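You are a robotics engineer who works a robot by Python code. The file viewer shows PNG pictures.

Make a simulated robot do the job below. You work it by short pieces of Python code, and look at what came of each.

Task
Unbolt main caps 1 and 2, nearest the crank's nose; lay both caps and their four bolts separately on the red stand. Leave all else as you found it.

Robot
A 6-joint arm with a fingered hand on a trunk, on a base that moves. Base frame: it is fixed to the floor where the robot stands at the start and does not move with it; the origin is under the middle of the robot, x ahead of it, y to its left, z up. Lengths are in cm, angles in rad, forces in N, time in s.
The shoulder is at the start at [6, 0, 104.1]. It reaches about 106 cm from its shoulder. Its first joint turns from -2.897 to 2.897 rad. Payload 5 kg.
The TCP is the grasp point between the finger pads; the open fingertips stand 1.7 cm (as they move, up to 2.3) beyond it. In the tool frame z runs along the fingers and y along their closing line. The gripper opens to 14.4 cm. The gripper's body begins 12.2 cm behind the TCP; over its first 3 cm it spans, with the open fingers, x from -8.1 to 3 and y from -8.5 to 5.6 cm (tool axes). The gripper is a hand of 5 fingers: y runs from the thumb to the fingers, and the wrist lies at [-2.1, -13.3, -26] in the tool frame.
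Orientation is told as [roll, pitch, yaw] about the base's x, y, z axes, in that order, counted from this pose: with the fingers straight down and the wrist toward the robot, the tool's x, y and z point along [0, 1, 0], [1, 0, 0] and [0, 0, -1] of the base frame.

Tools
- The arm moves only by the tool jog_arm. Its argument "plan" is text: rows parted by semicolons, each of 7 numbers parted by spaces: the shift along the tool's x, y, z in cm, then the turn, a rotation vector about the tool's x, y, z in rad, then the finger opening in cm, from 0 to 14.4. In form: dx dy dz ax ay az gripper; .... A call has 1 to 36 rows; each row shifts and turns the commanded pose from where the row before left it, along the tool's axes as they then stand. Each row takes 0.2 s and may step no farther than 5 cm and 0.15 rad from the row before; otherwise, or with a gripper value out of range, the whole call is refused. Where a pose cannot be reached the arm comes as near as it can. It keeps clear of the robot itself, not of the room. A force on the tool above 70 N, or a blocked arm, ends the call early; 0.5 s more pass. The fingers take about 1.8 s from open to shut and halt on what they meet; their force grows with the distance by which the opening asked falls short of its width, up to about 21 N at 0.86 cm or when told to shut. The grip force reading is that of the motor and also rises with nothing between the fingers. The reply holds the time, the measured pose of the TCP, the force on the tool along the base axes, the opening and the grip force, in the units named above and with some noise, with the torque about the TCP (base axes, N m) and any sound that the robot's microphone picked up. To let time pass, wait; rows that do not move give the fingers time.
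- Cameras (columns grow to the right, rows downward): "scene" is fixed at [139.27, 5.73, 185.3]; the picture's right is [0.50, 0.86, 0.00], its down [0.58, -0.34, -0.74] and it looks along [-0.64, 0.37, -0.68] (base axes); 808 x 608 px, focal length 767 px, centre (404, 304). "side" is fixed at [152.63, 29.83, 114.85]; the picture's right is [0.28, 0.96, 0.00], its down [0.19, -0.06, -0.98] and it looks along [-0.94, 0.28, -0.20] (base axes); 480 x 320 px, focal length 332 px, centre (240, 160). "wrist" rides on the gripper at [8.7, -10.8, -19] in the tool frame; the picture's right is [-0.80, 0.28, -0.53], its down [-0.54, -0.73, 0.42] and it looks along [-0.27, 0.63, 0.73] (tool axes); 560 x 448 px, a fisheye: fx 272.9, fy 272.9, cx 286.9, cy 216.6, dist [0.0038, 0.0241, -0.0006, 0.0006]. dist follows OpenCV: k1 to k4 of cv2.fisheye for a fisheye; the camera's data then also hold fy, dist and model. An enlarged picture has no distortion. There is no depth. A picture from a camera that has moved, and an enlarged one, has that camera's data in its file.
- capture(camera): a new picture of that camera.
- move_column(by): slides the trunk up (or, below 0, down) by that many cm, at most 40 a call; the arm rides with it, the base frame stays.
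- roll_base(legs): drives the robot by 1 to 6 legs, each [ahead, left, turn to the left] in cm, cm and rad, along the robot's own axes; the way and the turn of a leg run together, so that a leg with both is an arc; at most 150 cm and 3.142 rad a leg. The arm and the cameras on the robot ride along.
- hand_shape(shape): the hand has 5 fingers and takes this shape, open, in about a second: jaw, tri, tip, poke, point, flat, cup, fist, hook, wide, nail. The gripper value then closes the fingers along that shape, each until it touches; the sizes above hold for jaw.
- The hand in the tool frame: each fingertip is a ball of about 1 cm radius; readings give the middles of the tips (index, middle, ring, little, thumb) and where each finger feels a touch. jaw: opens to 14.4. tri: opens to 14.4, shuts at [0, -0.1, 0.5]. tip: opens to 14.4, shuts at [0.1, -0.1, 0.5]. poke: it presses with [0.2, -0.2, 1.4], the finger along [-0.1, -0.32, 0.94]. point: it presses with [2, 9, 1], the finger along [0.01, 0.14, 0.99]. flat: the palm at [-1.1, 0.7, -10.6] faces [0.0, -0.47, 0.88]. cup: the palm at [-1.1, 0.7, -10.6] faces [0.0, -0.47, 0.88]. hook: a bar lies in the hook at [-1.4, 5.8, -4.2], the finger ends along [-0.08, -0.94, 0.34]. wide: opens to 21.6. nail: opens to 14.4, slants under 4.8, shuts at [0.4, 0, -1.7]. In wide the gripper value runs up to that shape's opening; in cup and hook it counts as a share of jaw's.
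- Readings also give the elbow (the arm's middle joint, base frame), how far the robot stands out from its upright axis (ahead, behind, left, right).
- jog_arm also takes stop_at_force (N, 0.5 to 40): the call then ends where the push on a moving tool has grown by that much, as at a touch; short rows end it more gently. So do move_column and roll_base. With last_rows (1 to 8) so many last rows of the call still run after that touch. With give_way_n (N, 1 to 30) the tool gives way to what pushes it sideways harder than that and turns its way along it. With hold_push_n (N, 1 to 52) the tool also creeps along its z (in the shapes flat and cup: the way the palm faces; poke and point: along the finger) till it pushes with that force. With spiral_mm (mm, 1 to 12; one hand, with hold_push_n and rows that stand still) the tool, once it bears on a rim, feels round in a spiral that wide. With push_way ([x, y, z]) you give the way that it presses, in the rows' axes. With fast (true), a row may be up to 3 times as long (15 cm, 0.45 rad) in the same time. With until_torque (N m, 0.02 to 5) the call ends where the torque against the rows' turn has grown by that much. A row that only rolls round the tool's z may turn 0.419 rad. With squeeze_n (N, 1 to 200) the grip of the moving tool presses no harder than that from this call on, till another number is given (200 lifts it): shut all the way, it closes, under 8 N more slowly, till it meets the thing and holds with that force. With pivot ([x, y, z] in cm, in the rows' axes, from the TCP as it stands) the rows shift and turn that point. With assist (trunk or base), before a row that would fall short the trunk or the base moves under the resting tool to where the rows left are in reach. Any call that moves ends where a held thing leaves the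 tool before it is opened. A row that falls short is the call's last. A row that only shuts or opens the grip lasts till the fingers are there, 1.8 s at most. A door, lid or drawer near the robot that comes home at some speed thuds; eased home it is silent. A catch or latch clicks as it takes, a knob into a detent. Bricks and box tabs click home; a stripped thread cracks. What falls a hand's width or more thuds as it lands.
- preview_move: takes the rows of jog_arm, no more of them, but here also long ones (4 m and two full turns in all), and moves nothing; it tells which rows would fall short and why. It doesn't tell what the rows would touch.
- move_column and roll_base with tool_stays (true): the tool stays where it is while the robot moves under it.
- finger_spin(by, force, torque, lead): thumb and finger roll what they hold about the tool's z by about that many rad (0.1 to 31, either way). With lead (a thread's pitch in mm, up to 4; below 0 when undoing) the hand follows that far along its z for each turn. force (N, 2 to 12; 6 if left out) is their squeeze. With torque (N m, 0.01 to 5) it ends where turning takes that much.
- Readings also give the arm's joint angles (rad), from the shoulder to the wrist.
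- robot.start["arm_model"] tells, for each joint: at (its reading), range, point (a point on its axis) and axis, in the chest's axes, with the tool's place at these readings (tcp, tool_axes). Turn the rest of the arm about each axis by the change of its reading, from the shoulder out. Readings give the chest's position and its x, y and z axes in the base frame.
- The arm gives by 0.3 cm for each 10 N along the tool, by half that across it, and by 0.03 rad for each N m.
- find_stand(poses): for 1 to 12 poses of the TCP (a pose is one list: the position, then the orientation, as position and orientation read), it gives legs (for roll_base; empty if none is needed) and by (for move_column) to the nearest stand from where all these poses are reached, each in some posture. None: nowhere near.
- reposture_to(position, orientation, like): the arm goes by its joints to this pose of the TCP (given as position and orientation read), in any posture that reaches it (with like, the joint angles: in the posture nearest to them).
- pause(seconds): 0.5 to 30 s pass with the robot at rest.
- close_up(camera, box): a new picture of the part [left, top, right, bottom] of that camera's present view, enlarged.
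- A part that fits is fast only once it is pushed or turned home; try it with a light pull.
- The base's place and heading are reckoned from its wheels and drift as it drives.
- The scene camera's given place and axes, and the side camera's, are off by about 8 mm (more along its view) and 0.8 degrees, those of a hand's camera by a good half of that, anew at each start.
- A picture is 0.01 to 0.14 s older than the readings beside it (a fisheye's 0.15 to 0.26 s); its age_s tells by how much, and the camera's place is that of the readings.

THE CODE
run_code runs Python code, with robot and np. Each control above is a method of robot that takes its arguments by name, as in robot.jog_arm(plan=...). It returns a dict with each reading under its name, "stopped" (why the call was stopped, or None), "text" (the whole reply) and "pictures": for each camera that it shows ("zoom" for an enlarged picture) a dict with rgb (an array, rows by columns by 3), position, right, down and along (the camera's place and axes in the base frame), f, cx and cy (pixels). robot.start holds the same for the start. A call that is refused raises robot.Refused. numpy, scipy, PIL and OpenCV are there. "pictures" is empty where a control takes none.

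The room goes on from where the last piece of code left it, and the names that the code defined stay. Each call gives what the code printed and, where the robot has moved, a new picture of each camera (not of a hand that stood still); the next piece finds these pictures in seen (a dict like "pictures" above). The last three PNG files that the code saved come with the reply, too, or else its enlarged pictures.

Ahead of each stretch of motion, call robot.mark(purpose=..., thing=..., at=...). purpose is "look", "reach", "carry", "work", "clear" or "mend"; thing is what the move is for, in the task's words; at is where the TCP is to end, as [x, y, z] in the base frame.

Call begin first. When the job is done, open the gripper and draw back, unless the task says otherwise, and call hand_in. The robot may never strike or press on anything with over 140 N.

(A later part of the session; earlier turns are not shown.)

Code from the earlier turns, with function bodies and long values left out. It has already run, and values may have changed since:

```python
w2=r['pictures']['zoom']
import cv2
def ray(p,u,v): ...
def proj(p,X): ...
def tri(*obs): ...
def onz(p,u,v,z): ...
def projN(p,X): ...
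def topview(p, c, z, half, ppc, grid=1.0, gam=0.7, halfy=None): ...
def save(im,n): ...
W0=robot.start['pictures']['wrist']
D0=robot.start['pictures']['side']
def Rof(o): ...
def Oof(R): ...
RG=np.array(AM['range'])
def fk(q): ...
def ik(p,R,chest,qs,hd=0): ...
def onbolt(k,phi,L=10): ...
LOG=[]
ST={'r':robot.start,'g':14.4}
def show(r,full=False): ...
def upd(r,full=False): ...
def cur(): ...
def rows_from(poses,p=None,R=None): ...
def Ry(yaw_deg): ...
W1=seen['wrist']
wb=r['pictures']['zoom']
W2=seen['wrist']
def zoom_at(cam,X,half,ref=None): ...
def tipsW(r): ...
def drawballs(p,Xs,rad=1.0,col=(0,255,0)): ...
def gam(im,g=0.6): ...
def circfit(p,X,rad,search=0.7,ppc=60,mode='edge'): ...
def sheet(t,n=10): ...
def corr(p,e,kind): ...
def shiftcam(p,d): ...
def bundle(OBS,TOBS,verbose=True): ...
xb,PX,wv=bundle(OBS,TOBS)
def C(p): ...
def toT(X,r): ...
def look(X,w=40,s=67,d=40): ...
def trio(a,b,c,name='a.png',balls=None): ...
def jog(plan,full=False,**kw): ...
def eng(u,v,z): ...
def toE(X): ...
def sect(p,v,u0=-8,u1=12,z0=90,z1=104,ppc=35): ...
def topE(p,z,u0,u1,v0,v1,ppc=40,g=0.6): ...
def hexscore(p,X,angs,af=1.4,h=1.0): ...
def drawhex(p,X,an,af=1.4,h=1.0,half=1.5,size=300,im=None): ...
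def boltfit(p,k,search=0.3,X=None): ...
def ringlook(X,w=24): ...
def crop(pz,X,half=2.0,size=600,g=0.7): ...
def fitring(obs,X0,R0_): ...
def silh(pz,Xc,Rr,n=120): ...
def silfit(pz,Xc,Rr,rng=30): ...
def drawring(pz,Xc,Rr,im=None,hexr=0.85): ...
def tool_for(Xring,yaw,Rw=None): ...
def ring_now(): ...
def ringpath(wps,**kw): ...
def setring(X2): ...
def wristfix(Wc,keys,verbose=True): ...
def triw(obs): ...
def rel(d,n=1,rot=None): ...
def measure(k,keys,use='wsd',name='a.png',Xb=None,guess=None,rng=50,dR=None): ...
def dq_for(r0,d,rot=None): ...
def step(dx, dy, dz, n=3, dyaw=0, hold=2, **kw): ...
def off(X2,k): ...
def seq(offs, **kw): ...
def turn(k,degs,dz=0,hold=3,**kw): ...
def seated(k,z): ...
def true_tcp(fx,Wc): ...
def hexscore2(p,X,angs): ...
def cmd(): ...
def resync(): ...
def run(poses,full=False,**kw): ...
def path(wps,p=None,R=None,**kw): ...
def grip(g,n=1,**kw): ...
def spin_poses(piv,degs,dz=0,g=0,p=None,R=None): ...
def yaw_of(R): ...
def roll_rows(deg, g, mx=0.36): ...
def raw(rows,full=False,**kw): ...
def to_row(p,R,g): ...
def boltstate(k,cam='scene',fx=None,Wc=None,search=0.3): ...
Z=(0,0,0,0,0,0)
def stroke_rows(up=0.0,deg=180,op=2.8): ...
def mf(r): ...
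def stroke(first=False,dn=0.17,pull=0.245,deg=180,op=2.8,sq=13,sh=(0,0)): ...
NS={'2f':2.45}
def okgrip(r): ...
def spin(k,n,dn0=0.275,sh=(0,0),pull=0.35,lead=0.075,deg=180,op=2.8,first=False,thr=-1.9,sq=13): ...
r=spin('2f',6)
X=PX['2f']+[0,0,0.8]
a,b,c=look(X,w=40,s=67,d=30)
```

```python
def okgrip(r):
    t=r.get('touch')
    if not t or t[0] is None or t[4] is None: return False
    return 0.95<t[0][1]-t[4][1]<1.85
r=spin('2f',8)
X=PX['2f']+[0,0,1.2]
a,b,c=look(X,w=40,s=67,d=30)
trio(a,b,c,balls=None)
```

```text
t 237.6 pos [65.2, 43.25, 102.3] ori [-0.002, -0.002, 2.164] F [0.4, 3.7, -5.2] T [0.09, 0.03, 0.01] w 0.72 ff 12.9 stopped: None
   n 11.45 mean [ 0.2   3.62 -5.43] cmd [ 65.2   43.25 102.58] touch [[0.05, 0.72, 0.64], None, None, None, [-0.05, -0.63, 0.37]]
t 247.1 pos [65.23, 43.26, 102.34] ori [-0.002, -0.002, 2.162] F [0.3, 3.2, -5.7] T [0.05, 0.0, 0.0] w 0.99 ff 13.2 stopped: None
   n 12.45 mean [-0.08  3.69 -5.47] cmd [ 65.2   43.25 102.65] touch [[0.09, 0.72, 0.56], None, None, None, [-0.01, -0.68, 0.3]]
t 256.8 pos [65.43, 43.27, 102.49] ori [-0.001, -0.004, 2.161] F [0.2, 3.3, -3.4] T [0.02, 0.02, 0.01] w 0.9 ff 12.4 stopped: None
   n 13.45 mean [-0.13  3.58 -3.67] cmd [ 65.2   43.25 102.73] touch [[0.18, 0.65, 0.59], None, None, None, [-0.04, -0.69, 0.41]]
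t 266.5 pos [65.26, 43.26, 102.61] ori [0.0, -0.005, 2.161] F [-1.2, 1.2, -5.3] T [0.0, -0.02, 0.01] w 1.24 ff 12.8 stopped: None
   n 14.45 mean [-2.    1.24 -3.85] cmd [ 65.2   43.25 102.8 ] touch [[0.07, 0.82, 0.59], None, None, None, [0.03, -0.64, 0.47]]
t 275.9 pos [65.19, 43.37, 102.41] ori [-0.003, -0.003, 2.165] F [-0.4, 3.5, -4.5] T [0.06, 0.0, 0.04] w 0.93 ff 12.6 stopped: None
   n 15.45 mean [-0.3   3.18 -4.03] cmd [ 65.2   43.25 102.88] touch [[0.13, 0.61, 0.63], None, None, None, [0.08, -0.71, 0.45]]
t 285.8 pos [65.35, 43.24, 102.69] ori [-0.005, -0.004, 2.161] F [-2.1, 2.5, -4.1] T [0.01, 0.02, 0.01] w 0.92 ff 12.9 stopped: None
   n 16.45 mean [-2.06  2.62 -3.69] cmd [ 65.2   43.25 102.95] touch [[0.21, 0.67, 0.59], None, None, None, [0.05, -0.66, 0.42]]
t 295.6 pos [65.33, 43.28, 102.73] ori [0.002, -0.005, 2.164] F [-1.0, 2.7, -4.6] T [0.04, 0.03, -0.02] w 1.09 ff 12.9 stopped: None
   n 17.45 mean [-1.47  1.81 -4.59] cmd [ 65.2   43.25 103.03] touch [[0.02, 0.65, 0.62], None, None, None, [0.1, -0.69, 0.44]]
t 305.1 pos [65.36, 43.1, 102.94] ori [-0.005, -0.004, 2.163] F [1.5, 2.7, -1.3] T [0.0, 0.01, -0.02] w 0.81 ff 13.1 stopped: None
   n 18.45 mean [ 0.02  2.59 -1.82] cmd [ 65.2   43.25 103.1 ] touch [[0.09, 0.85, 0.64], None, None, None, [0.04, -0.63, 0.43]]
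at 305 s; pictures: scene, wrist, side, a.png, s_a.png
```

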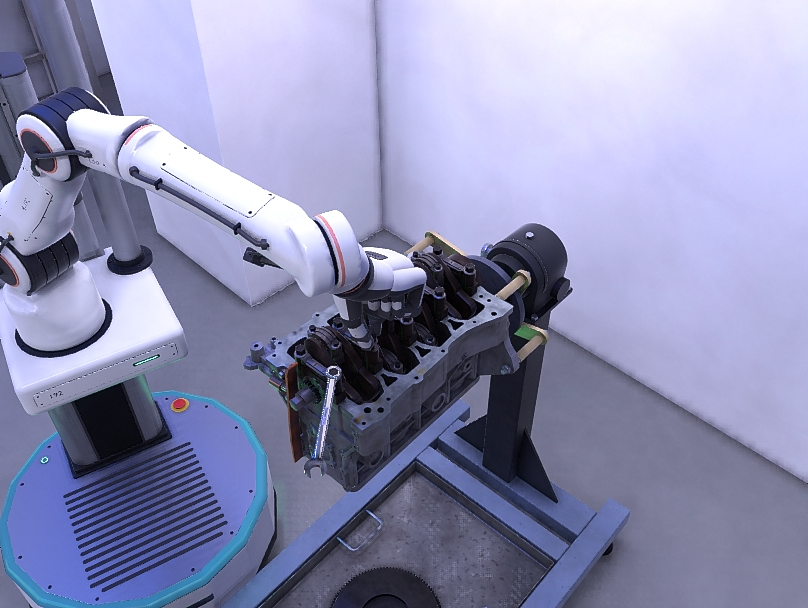

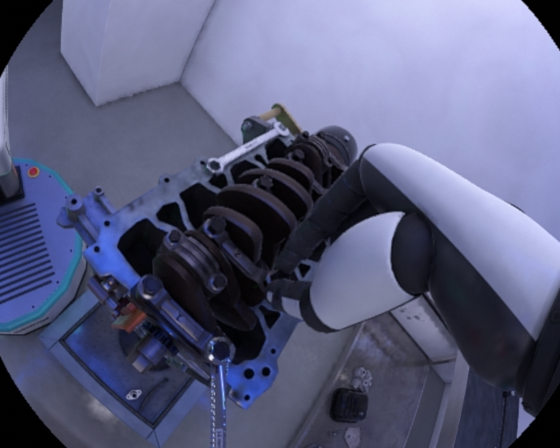

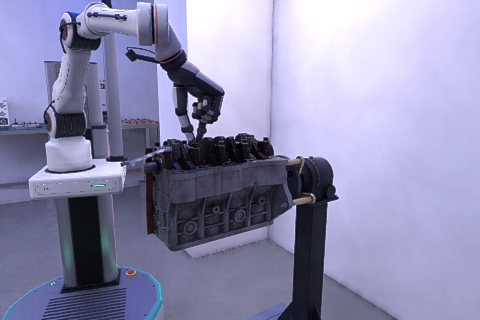

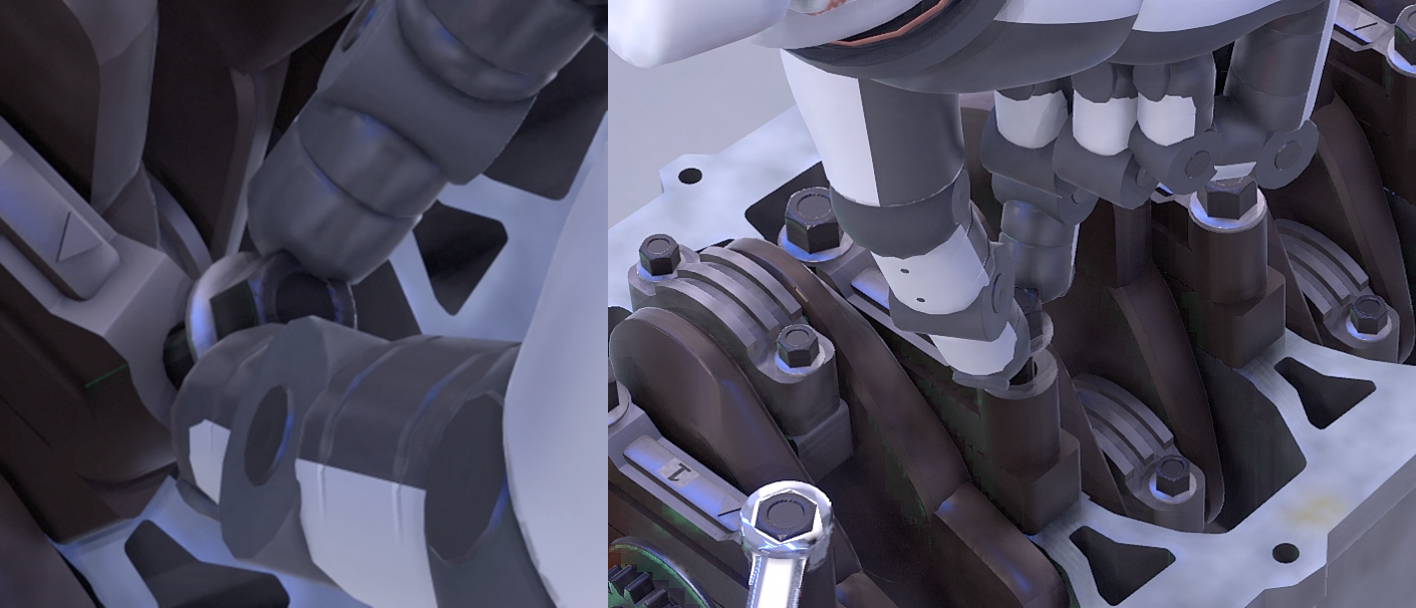

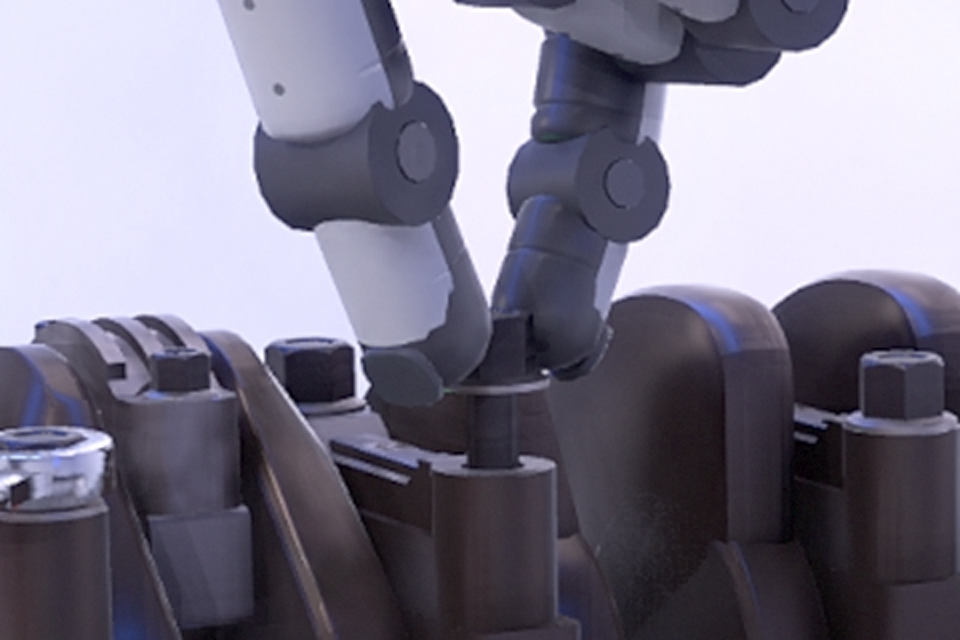

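```python
r=raw([(0,0,-0.3,0,0,0,0),Z+(0,),Z+(0,)]); print(mf(r),r['touch'],cmd()[0])
c=C(zoom_at('side',X,30,D0)); save(cv2.resize(gam(c['rgb'],0.7),(960,640),interpolation=cv2.INTER_CUBIC),'a.png')
```

```text
t 306.0 pos [65.29, 43.13, 102.92] ori [-0.003, -0.004, 2.162] F [-0.9, 3.0, -6.5] T [0.04, 0.0, -0.03] w 0.8 ff 12.7 stopped: None
[-0.2   3.15 -7.28] [[0.1, 0.83, 0.58], None, None, None, [0.01, -0.64, 0.53]] [ 65.2   43.25 103.4 ]
at 306 s; pictures: scene, wrist, side, a.png
```

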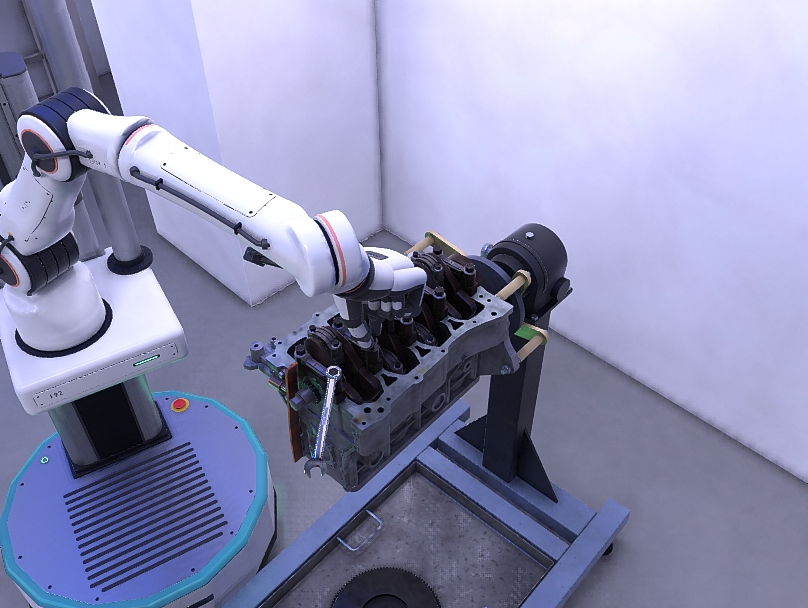

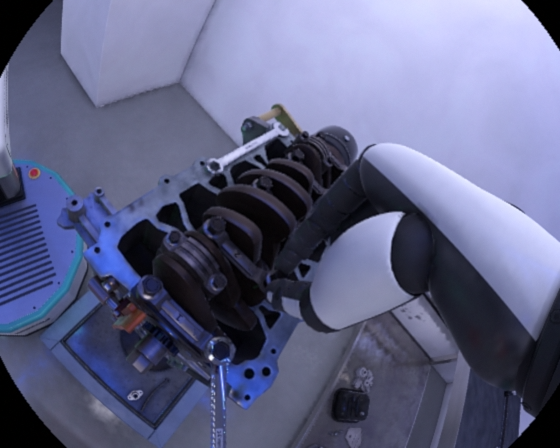

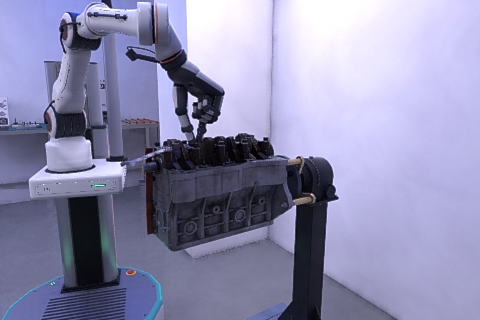

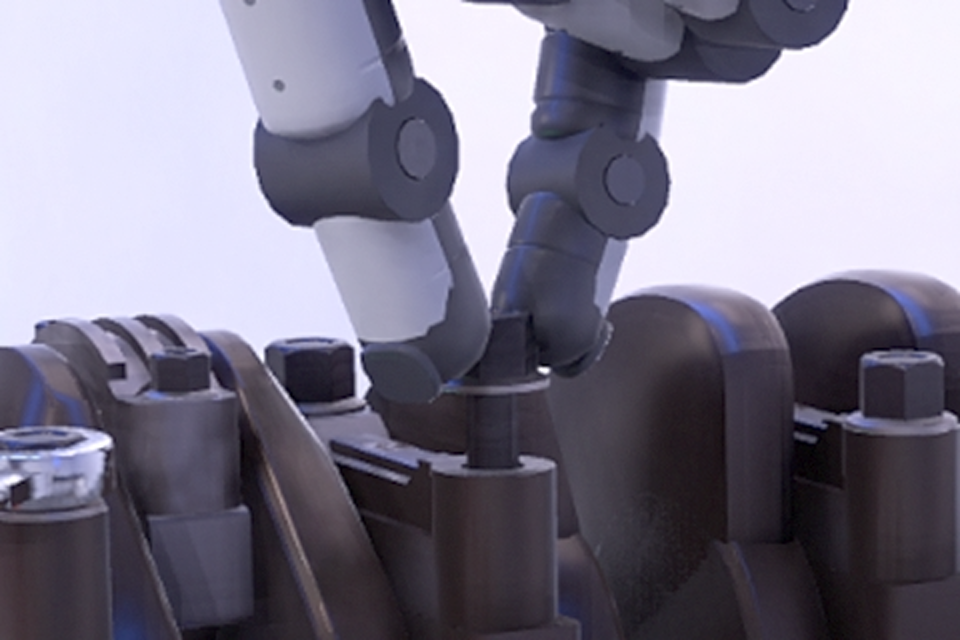

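```python
r=spin('2f',8,dn0=0.575,thr=-1.6)
X=PX['2f']+[0,0,1.6]
a,b,c=look(X,w=40,s=67,d=30)
trio(a,b,c,balls=None)
```

```text
t 315.4 pos [65.22, 43.26, 102.93] ori [-0.003, -0.004, 2.162] F [-0.2, 6.0, -5.5] T [0.08, -0.01, -0.02] w 0.66 ff 12.9 stopped: None
   n 19.45 mean [-0.86  5.81 -5.37] cmd [ 65.2   43.25 103.18] touch [[0.09, 0.62, 0.67], None, None, None, [0.15, -0.68, 0.35]]
t 324.9 pos [65.24, 43.21, 102.92] ori [0.001, -0.002, 2.166] F [-2.2, 0.5, -6.1] T [0.02, -0.01, 0.05] w 1.17 ff 12.8 stopped: None
   n 20.45 mean [-1.91  0.36 -5.9 ] cmd [ 65.2   43.25 103.25] touch [[0.1, 0.67, 0.54], None, None, None, [0.13, -0.69, 0.42]]
t 334.4 pos [65.22, 43.16, 102.96] ori [-0.006, -0.005, 2.164] F [-0.3, 3.7, -4.6] T [0.06, 0.02, -0.02] w 0.66 ff 12.8 stopped: None
   n 21.45 mean [-0.89  4.01 -4.41] cmd [ 65.2   43.25 103.33] touch [[0.08, 0.69, 0.54], None, None, None, [0.09, -0.69, 0.42]]
t 343.9 pos [65.22, 43.18, 103.23] ori [-0.003, -0.005, 2.16] F [-0.5, 0.2, -4.7] T [0.01, 0.0, -0.04] w 0.91 ff 13.2 stopped: None
   n 22.45 mean [-0.61  0.84 -3.64] cmd [ 65.2   43.25 103.4 ] touch [[0.09, 0.78, 0.51], None, None, None, [0.09, -0.66, 0.39]]
t 353.3 pos [65.24, 43.31, 103.17] ori [-0.001, -0.005, 2.161] F [0.7, 3.4, -4.2] T [0.01, 0.0, 0.01] w 0.49 ff 13.2 stopped: None
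   n 23.45 mean [-0.09  2.93 -3.98] cmd [ 65.2   43.25 103.48] touch [[0.14, 0.58, 0.72], None, None, None, [-0.01, -0.76, 0.47]]
t 362.9 pos [65.07, 43.13, 103.35] ori [-0.003, -0.003, 2.16] F [-0.1, 2.3, -1.1] T [0.06, 0.03, 0.0] w 0.93 ff 13.0 stopped: None
   n 24.45 mean [-0.79  1.76 -0.51] cmd [ 65.2   43.25 103.55] touch [[0.07, 0.7, 0.53], None, None, None, [0.07, -0.69, 0.37]]
at 363 s; pictures: scene, wrist, side, a.png, s_a.png
```

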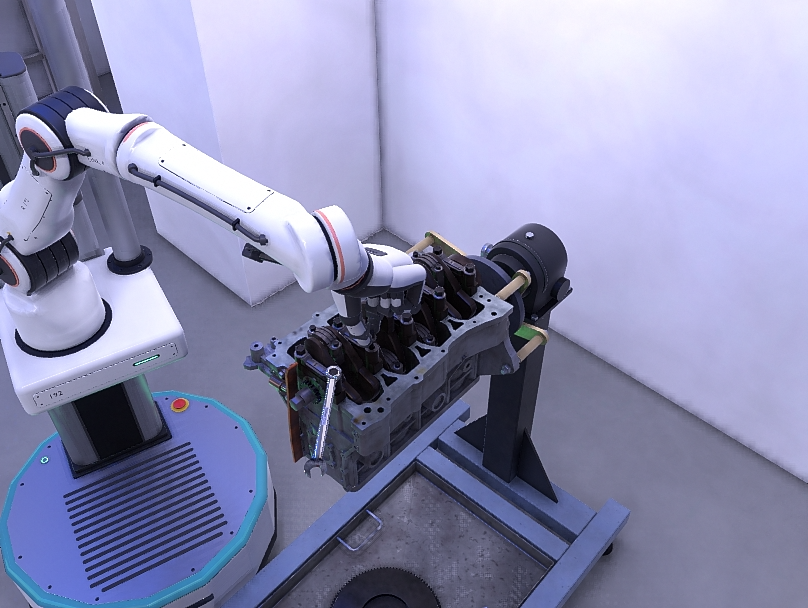

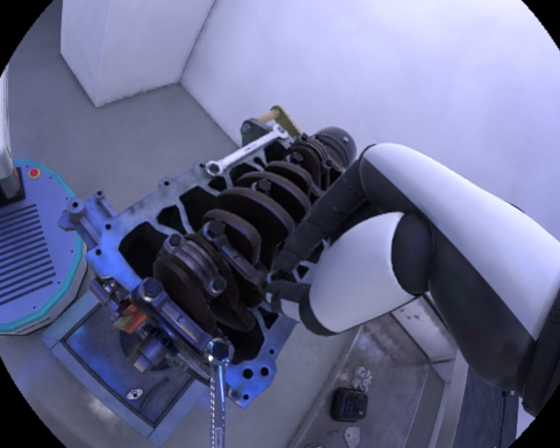

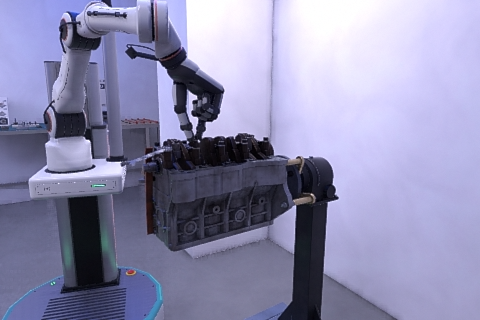

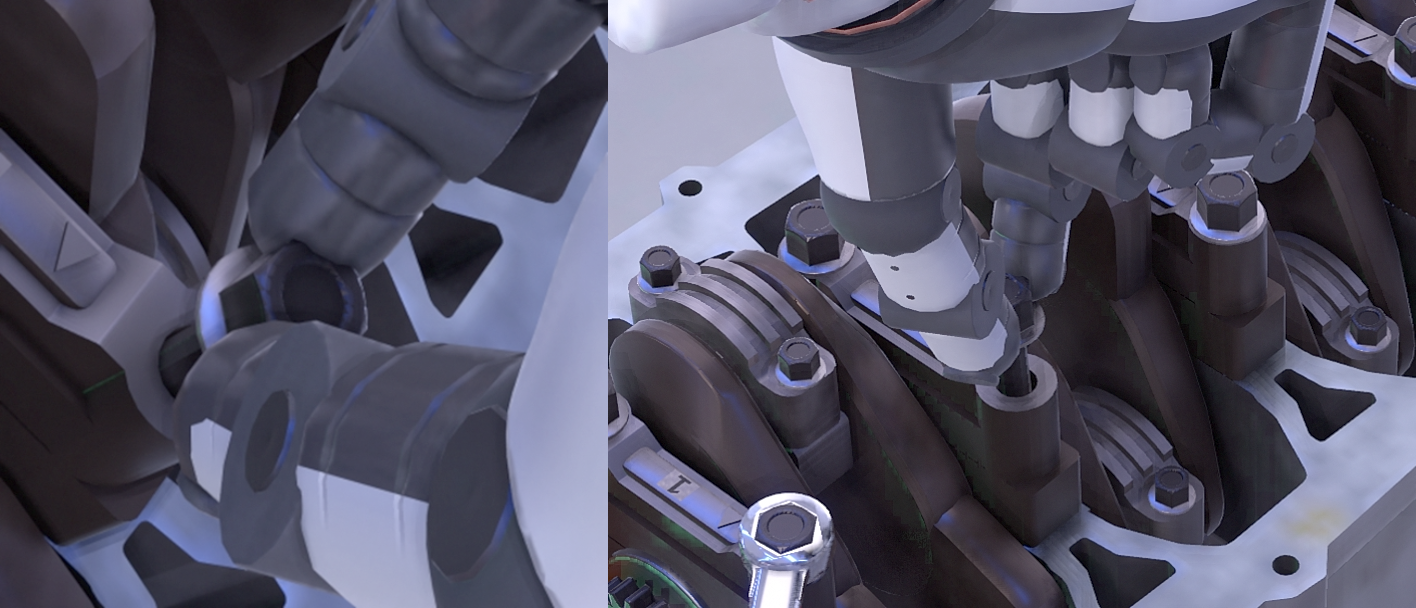

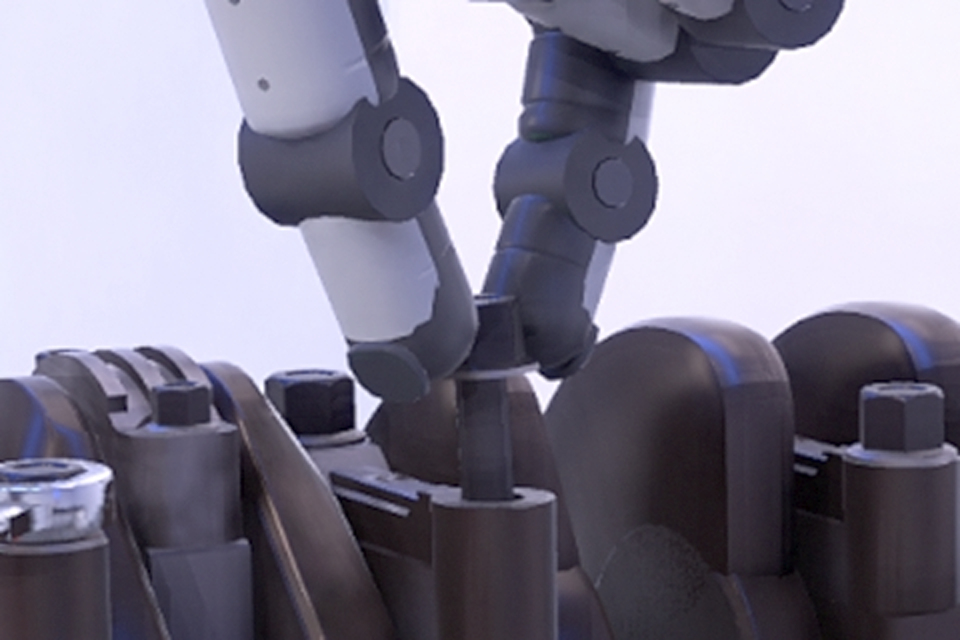

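```python
pics={k:v for k,v in globals().items() if isinstance(v,dict) and 'rgb' in v and 'position' in v}
St=np.array([94,-26,85.])
for k,v in pics.items():
    try:
        u,w=proj(v,St); H,W_=v['rgb'].shape[:2]
        if -50<u<W_+50 and -50<w<H+50 and (St-np.array(v['position']))@np.array(v['along'])>0: print(k,v['rgb'].shape,np.round(v['position'],1),round(u),round(w),v.get('model'))
    except Exception as e: print(k,e)
n=0
for i,r_ in enumerate(LOG):
    for cam,v in r_.get('pictures',{}).items():
        if cam=='wrist':
            u,w=proj(v,St)
            if 0<u<560 and 0<w<448: print('LOG',i,np.round(v['position'],1),round(u),round(w))
```

```text
w2 (560, 560, 3) [ 42.4  25.7 135.9] 351 222 None
W0 (448, 560, 3) [ 42.4  25.7 135.9] 377 255 fisheye
w5 (560, 560, 3) [ 42.4  25.7 135.9] 602 465 None
w6 (560, 560, 3) [ 42.4  25.7 135.9] 28 -28 None
W1 (448, 560, 3) [ 55.4  29.  135.9] 379 295 fisheye
wb (560, 560, 3) [ 55.4  29.  135.9] 262 233 None
wc (560, 560, 3) [ 55.4  29.  135.9] 567 143 None
W2 (448, 560, 3) [ 53.6  64.9 126.1] 467 360 fisheye
at 363 s; pictures: none, as the robot has not moved
```

```python
save(np.hstack([gam(w2['rgb'],0.8),gam(wb['rgb'],0.8)]),'a.png')
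save(np.hstack([cv2.resize(gam(W0['rgb'],0.8),None,fx=1.4,fy=1.4),cv2.resize(gam(W1['rgb'],0.8),None,fx=1.4,fy=1.4)]),'b.png')
save(cv2.resize(gam(W2['rgb'],0.8),None,fx=1.6,fy=1.6),'c.png')
```

```text
at 363 s; pictures: a.png, b.png, c.png
```

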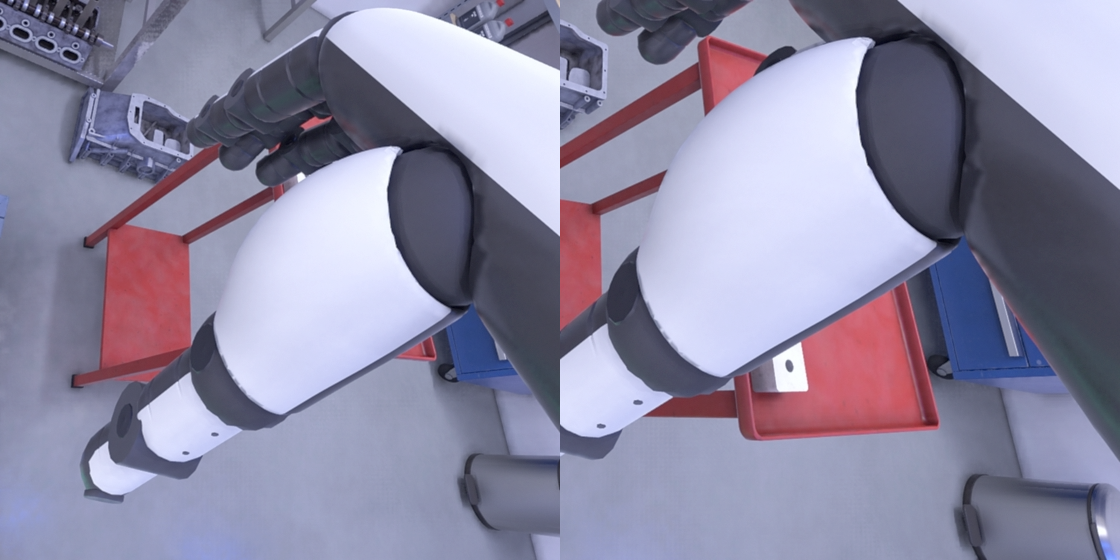

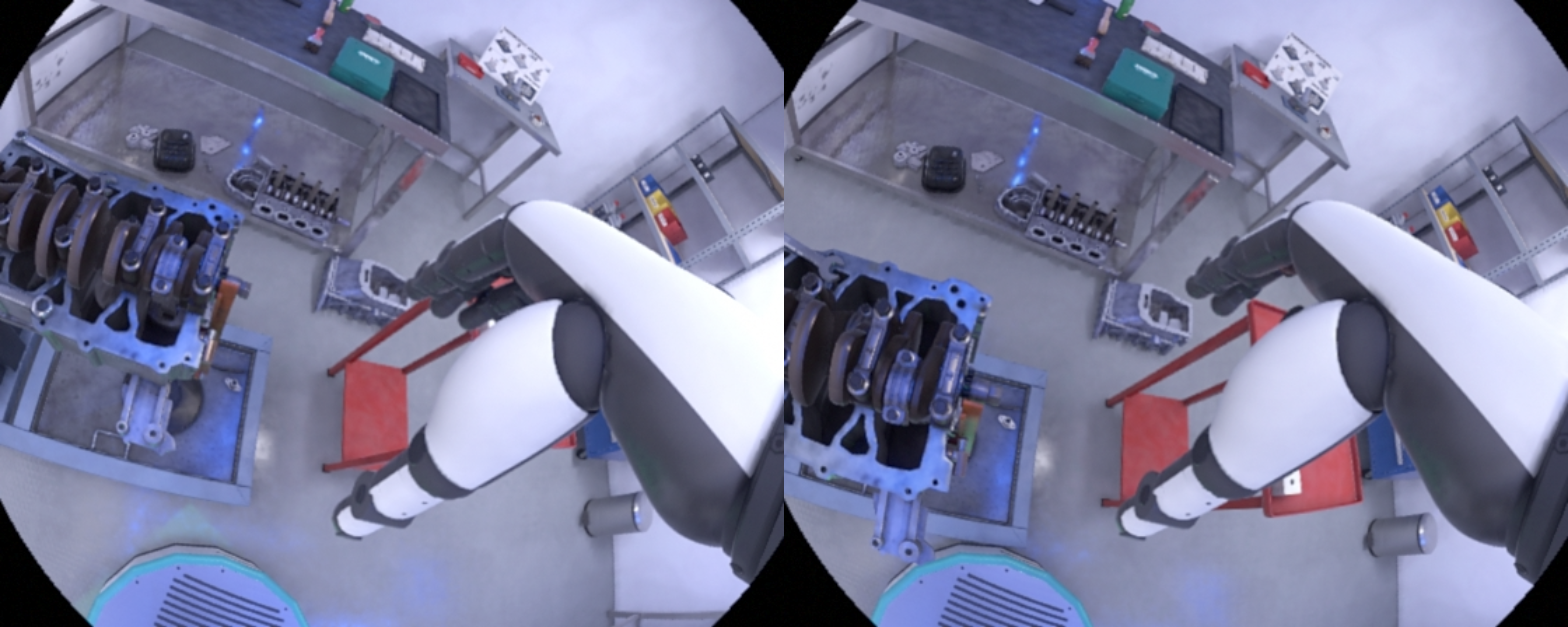

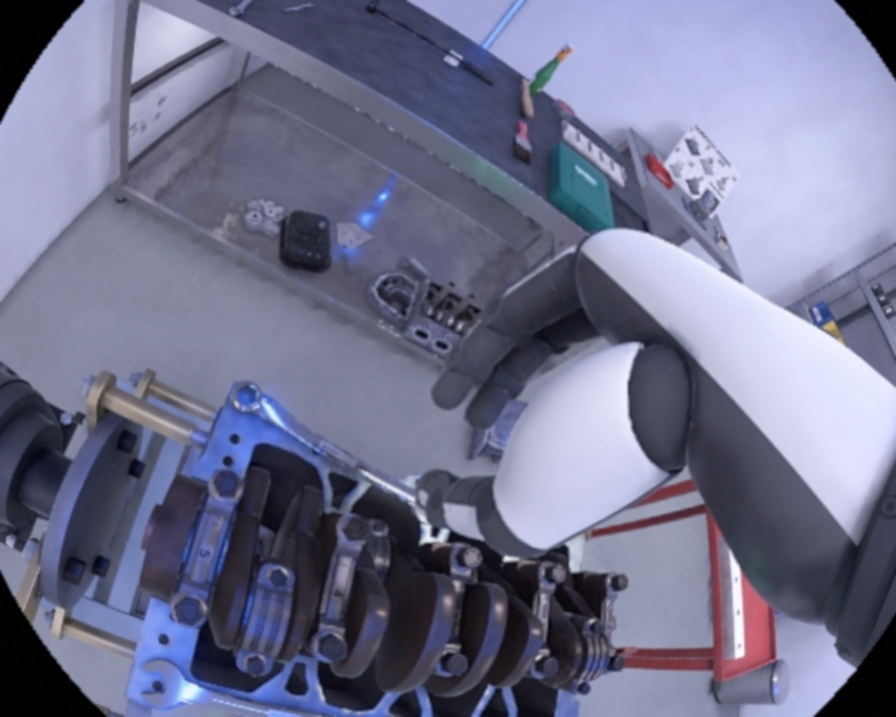

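```python
robot.mark(purpose='carry',thing='bolt of main cap 2 (far) to the red stand',at=[85,-25,88])
p,R=cmd()
ps=path([(p+[0.03,0.03,6.5],R,0)],step=1.3)
r=run(ps,stop_at_force=6)
print(r.get('touch'))
if not r['stopped'] and okgrip(r):
    p,R=cmd()
    wps=[(p+[0,0,3.0],R,0),((68,27,114),Ry(60),0),((73,6,112),Ry(-10),0),((76,-8,108),Ry(-55),0)]
    ps=path(wps,step=3.6,astep=0.14,blend=4); ps+=[ps[-1]]
    print(len(ps)); pv=robot.preview_move(plan=rows_from(ps,*cmd())); print(pv['text'])
    X=cmd()[0]-[0,0,4]
    c=C(zoom_at('side',X,30,D0)); save(cv2.resize(gam(c['rgb'],0.7),(960,640),interpolation=cv2.INTER_CUBIC),'a.png')
```

```text
t 366.0 pos [65.29, 43.17, 109.95] ori [-0.002, -0.002, 2.158] F [-0.5, 0.2, -0.5] T [0.0, -0.05, 0.01] w 0.91 ff 12.9 stopped: None
[[0.19, 0.63, 0.54], None, None, None, [0.03, -0.78, 0.41]]
26
every row is in reach
fingertips at the last pose, as now bent (base frame): [[76.9, -9.1, 107.2], [74.9, -8.6, 116.1], [72.7, -9.7, 117.1], [71.4, -10.6, 117.7], [75.2, -6.8, 107.4]]
at 366 s; pictures: scene, wrist, side, a.png
```

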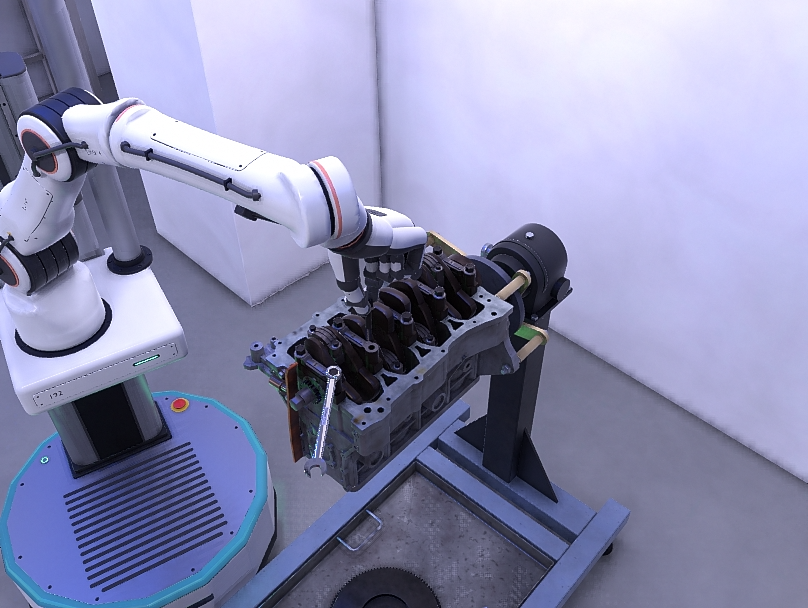

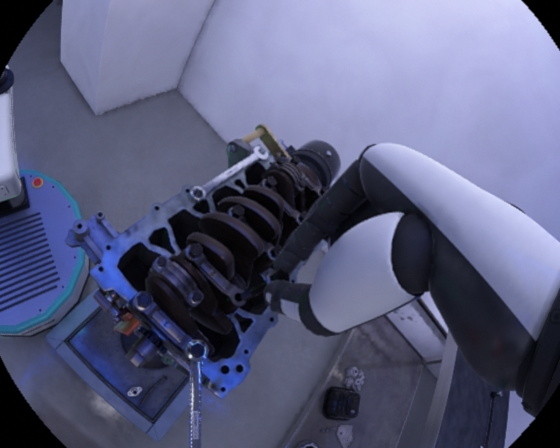

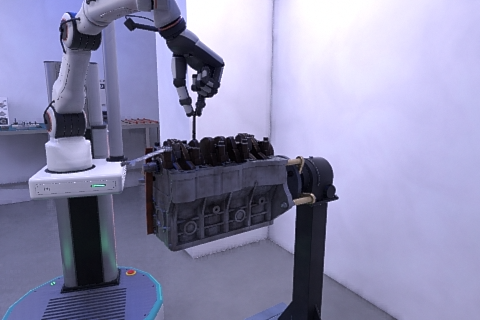

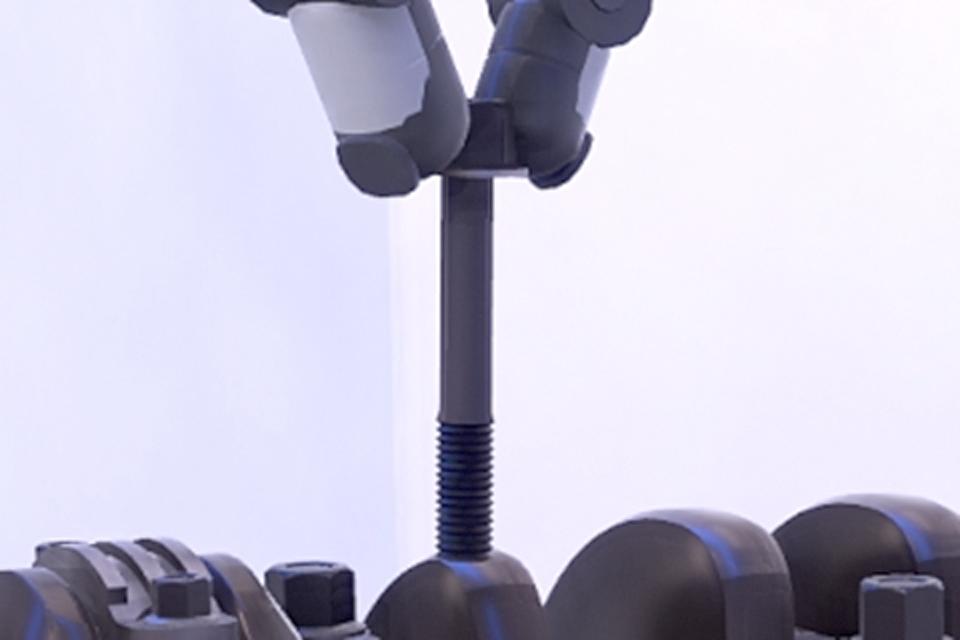

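```python
def onvert(pc,u,v,P):
    o,d=ray(pc,u,v); t=((np.array(P)[:2]-o[:2])@d[:2])/(d[:2]@d[:2]); return o+t*d
s_=c['rgb'].shape[1]/960
for nm,(u,v) in dict(tip=(466,561),flange=(468,176),top=(485,100)).items(): print(nm,onvert(c,u*s_,v*s_,PX['2f']))
r=run(ps); print(r.get('touch'))
T1=robot.capture(camera='wrist')['pictures']['wrist']
t1=zoom_at('wrist',np.array([94,-26,85.]),130,T1); save(cv2.resize(gam(t1['rgb'],0.8),(900,900),interpolation=cv2.INTER_CUBIC),'a.png')
```

```text
tip [ 65.14  42.85 102.13]
flange [ 65.16  43.   108.52]
top [ 65.21  43.3  109.77]
t 371.9 pos [75.92, -8.12, 107.79] ori [0.0, 0.001, -0.959] F [-0.2, 0.6, 0.0] T [-0.01, 0.0, -0.04] w 0.91 ff 13.2 stopped: None
[[0.34, 0.67, 0.66], None, None, None, [0.21, -0.78, 0.45]]
at 372 s; pictures: scene, wrist, side, a.png
```

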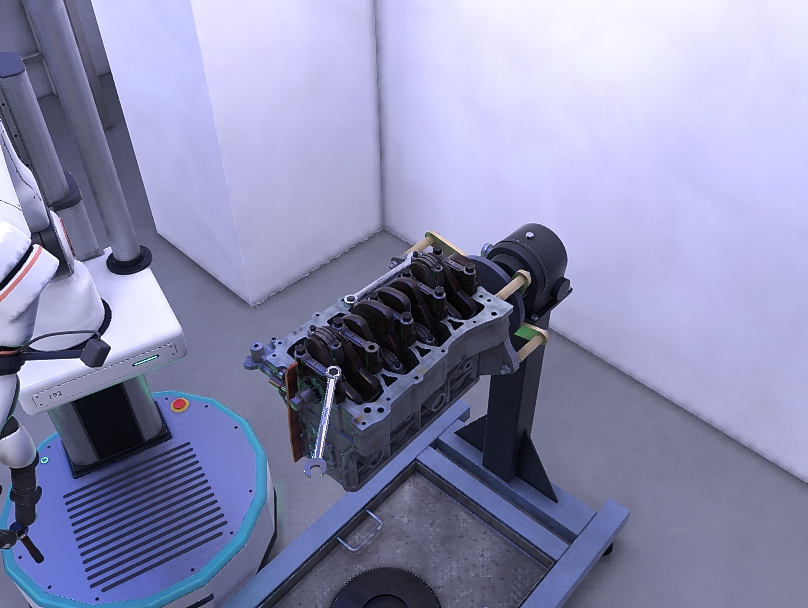

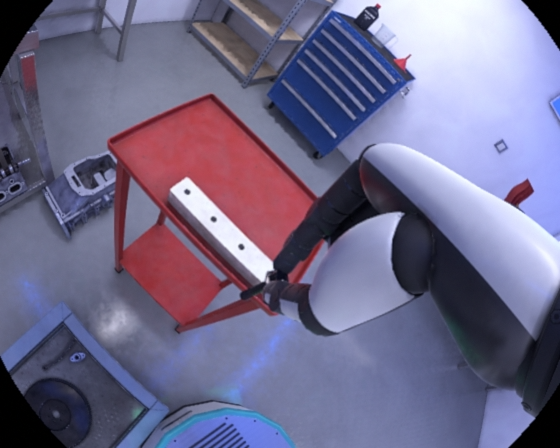

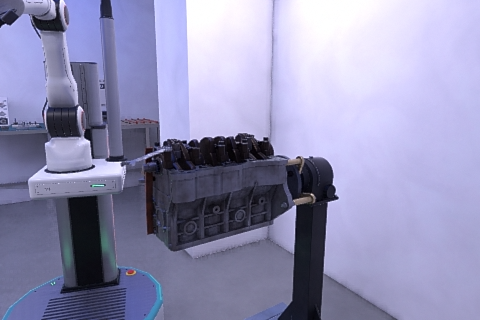

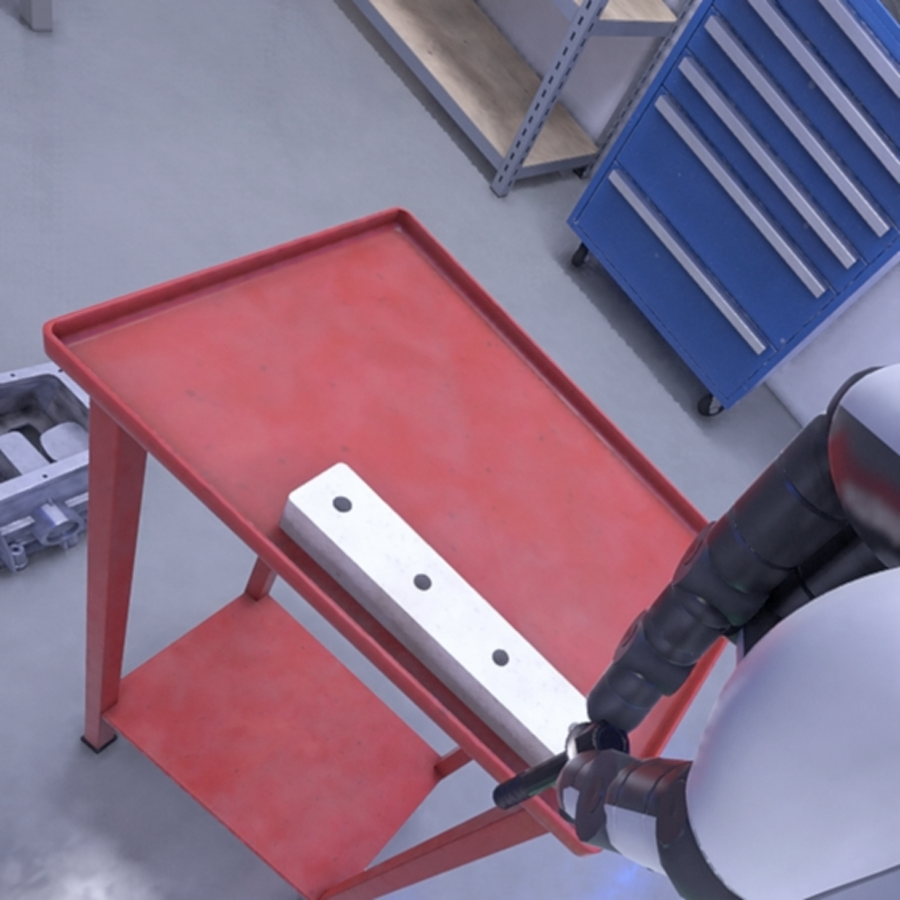

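```python
t1c=C(t1); k=t1['rgb'].shape[0]/900; wbc=C(wb)
def zcrop(p,u,v,h=25,size=300):
    s=size/(2*h); M=np.array([[s,0,size/2-s*u],[0,s,size/2-s*v]]); return gam(cv2.warpAffine(p['rgb'],M,(size,size),flags=cv2.INTER_CUBIC),0.8)
A_,e=tri((t1c,46*k,328*k),(wbc,142,38)); print(A_,e)
B_,e=tri((t1c,586*k,853*k),(wbc,189,438)); print(B_,e)
z0=(A_[2]+B_[2])/2
print(onz(t1c,401*k,209*k,z0),onz(wbc,379,428,z0))
H1=onz(t1c,342*k,504*k,z0+2); print(H1)
save(np.hstack([topview(t1c,(93,-28),z0-1,28,14,grid=4),topview(wbc,(93,-28),z0-1,28,14,grid=4)]),'a.png')
for nm,X_ in dict(A=A_,B=B_,Cc=onz(t1c,401*k,209*k,z0)).items():
    globals()['tz'+nm]=C(zoom_at('wrist',X_,24,T1))
save(np.hstack([gam(q['rgb'],0.8) for q in (tzA,tzB,tzCc)]),'b.png')
```

```text
[112.25  -4.53  83.17] [0.18 0.18]
[ 69.6  -18.97  84.14] [0.13 0.13]
[122.52 -33.06  83.65] [ 80.21 -48.93  83.65]
[ 95.99 -14.54  85.65]
at 372 s; pictures: a.png, b.png
```

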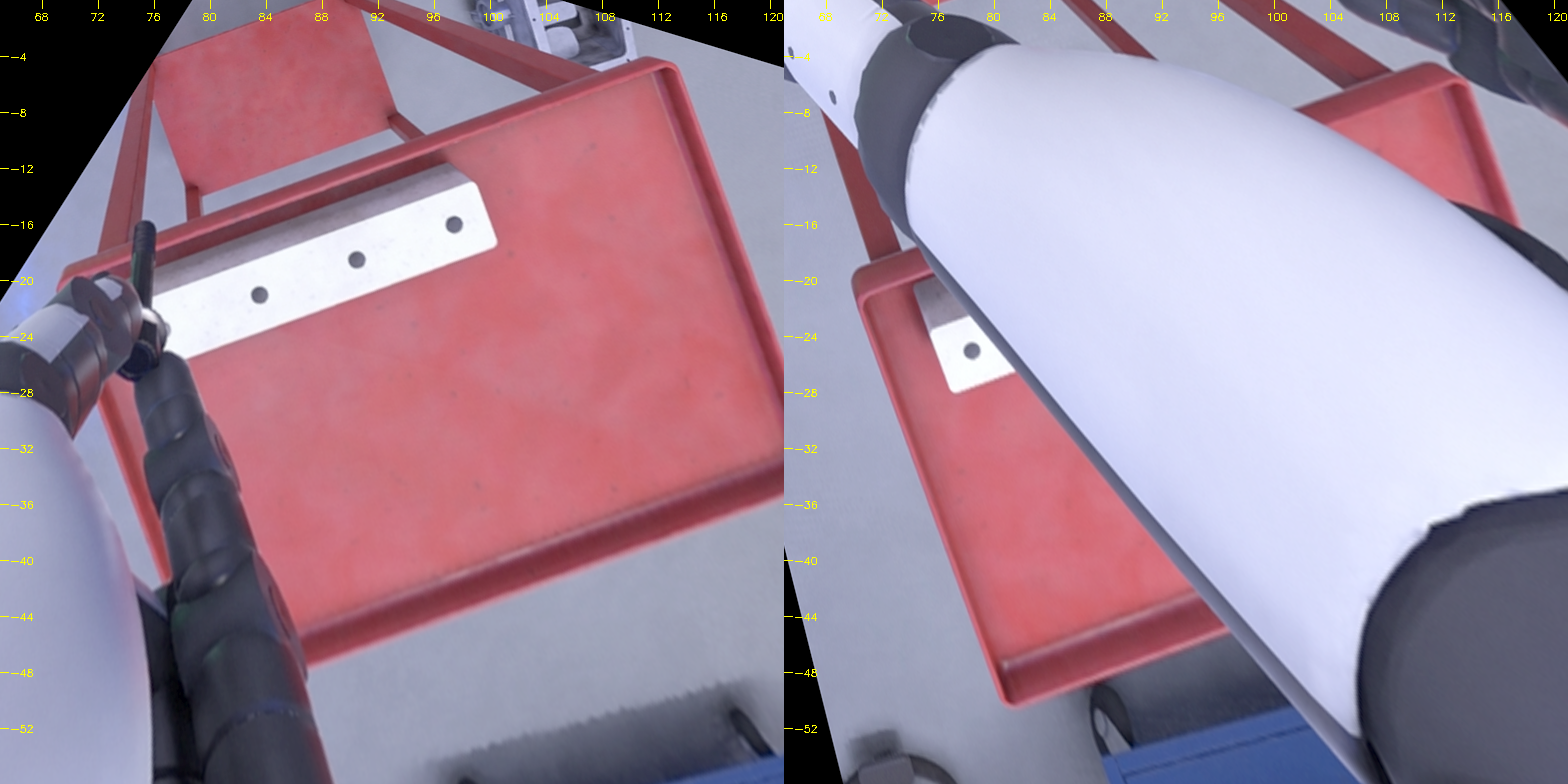

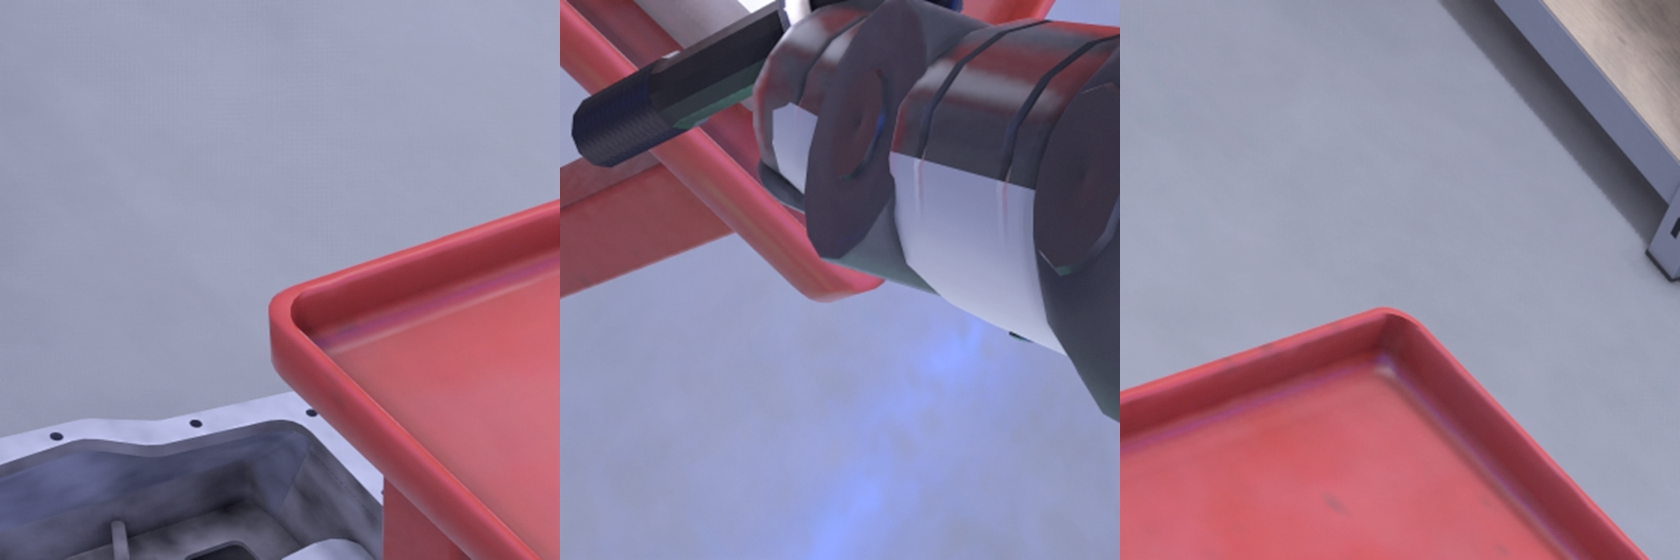

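```python
TA=np.radians(19.3); TB0=np.array([69.7,-19.0]); ta=np.array([np.cos(TA),np.sin(TA)]); tb=np.array([np.sin(TA),-np.cos(TA)])
def tray(a,b,z): return np.r_[TB0+a*ta+b*tb,z]
def toTray(X): d=np.array(X)[:2]-TB0; return np.array([d@ta,d@tb,X[2]])
chest=np.array(ST['r']['chest position']); q0=np.array(ST['r']['joint angles']); print(q0,RG)
for a_,b_ in ((6,25),(12,25),(12,12),(22,25),(28,25),(28,13),(34,13)):
    out=[]
    for yw in (-70,-55,-25,0,19):
        q,e=ik(tray(a_,b_,84),Ry(yw),chest,q0); out.append('%d: e%.1f q4 %.2f q5 %.2f q6 %.2f'%(yw,e,q[3],q[4],q[5]))
    print(a_,b_,tray(a_,b_,84),' | '.join(out))
```

```text
[ 0.04  0.07  0.    1.72 -0.93  1.19  0.84] [[-2.86  2.86]
 [-1.47  2.06]
 [ 0.    0.  ]
 [ 0.03  2.57]
 [-2.86  2.86]
 [-2.86  2.86]
 [-3.    3.  ]]
6 25 [ 83.63 -40.61  84.  ] -70: e0.0 q4 1.17 q5 -1.21 q6 0.84 | -55: e0.0 q4 1.24 q5 -0.99 q6 0.63 | -25: e0.0 q4 1.22 q5 -0.14 q6 0.56 | 0: e0.0 q4 1.03 q5 0.09 q6 0.90 | 19: e0.0 q4 0.76 q5 0.01 q6 1.26
12 25 [ 89.29 -38.63  84.  ] -70: e0.0 q4 0.93 q5 -1.20 q6 0.98 | -55: e0.0 q4 1.03 q5 -1.01 q6 0.76 | -25: e0.0 q4 1.03 q5 -0.29 q6 0.63 | 0: e0.0 q4 0.83 q5 -0.01 q6 0.95 | 19: e0.0 q4 0.44 q5 -0.08 q6 1.35
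12 12 [ 84.99 -26.36  84.  ] -70: e0.0 q4 1.38 q5 -1.35 q6 0.91 | -55: e0.0 q4 1.46 q5 -1.24 q6 0.67 | -25: e0.0 q4 1.51 q5 -0.38 q6 0.39 | 0: e0.0 q4 1.40 q5 0.21 q6 0.64 | 19: e0.0 q4 1.24 q5 0.19 q6 0.95
22 25 [ 98.73 -35.32  84.  ] -70: e0.9 q4 0.12 q5 -1.23 q6 1.38 | -55: e0.0 q4 0.38 q5 -1.04 q6 1.11 | -25: e0.0 q4 0.50 q5 -0.51 q6 0.90 | 0: e0.8 q4 0.12 q5 -0.26 q6 1.21 | 19: e3.3 q4 0.12 q5 -0.13 q6 1.33
28 25 [104.39 -33.34  84.  ] -70: e4.4 q4 0.12 q5 -1.23 q6 1.30 | -55: e2.9 q4 0.12 q5 -1.06 q6 1.18 | -25: e2.1 q4 0.12 q5 -0.60 q6 1.04 | 0: e3.7 q4 0.12 q5 -0.25 q6 1.09 | 19: e6.1 q4 0.12 q5 -0.10 q6 1.21
28 13 [100.42 -22.02  84.  ] -70: e0.0 q4 0.37 q5 -1.32 q6 1.41 | -55: e0.0 q4 0.68 q5 -1.16 q6 1.07 | -25: e0.0 q4 0.84 q5 -0.65 q6 0.73 | 0: e0.0 q4 0.71 q5 -0.19 q6 0.86 | 19: e0.0 q4 0.30 q5 -0.15 q6 1.25
34 13 [106.09 -20.03  84.  ] -70: e3.4 q4 0.12 q5 -1.32 q6 1.44 | -55: e1.6 q4 0.12 q5 -1.18 q6 1.31 | -25: e0.0 q4 0.17 q5 -0.75 q6 1.09 | 0: e1.0 q4 0.12 q5 -0.37 q6 1.12 | 19: e3.0 q4 0.12 q5 -0.18 q6 1.22
at 372 s; pictures: none, as the robot has not moved
```

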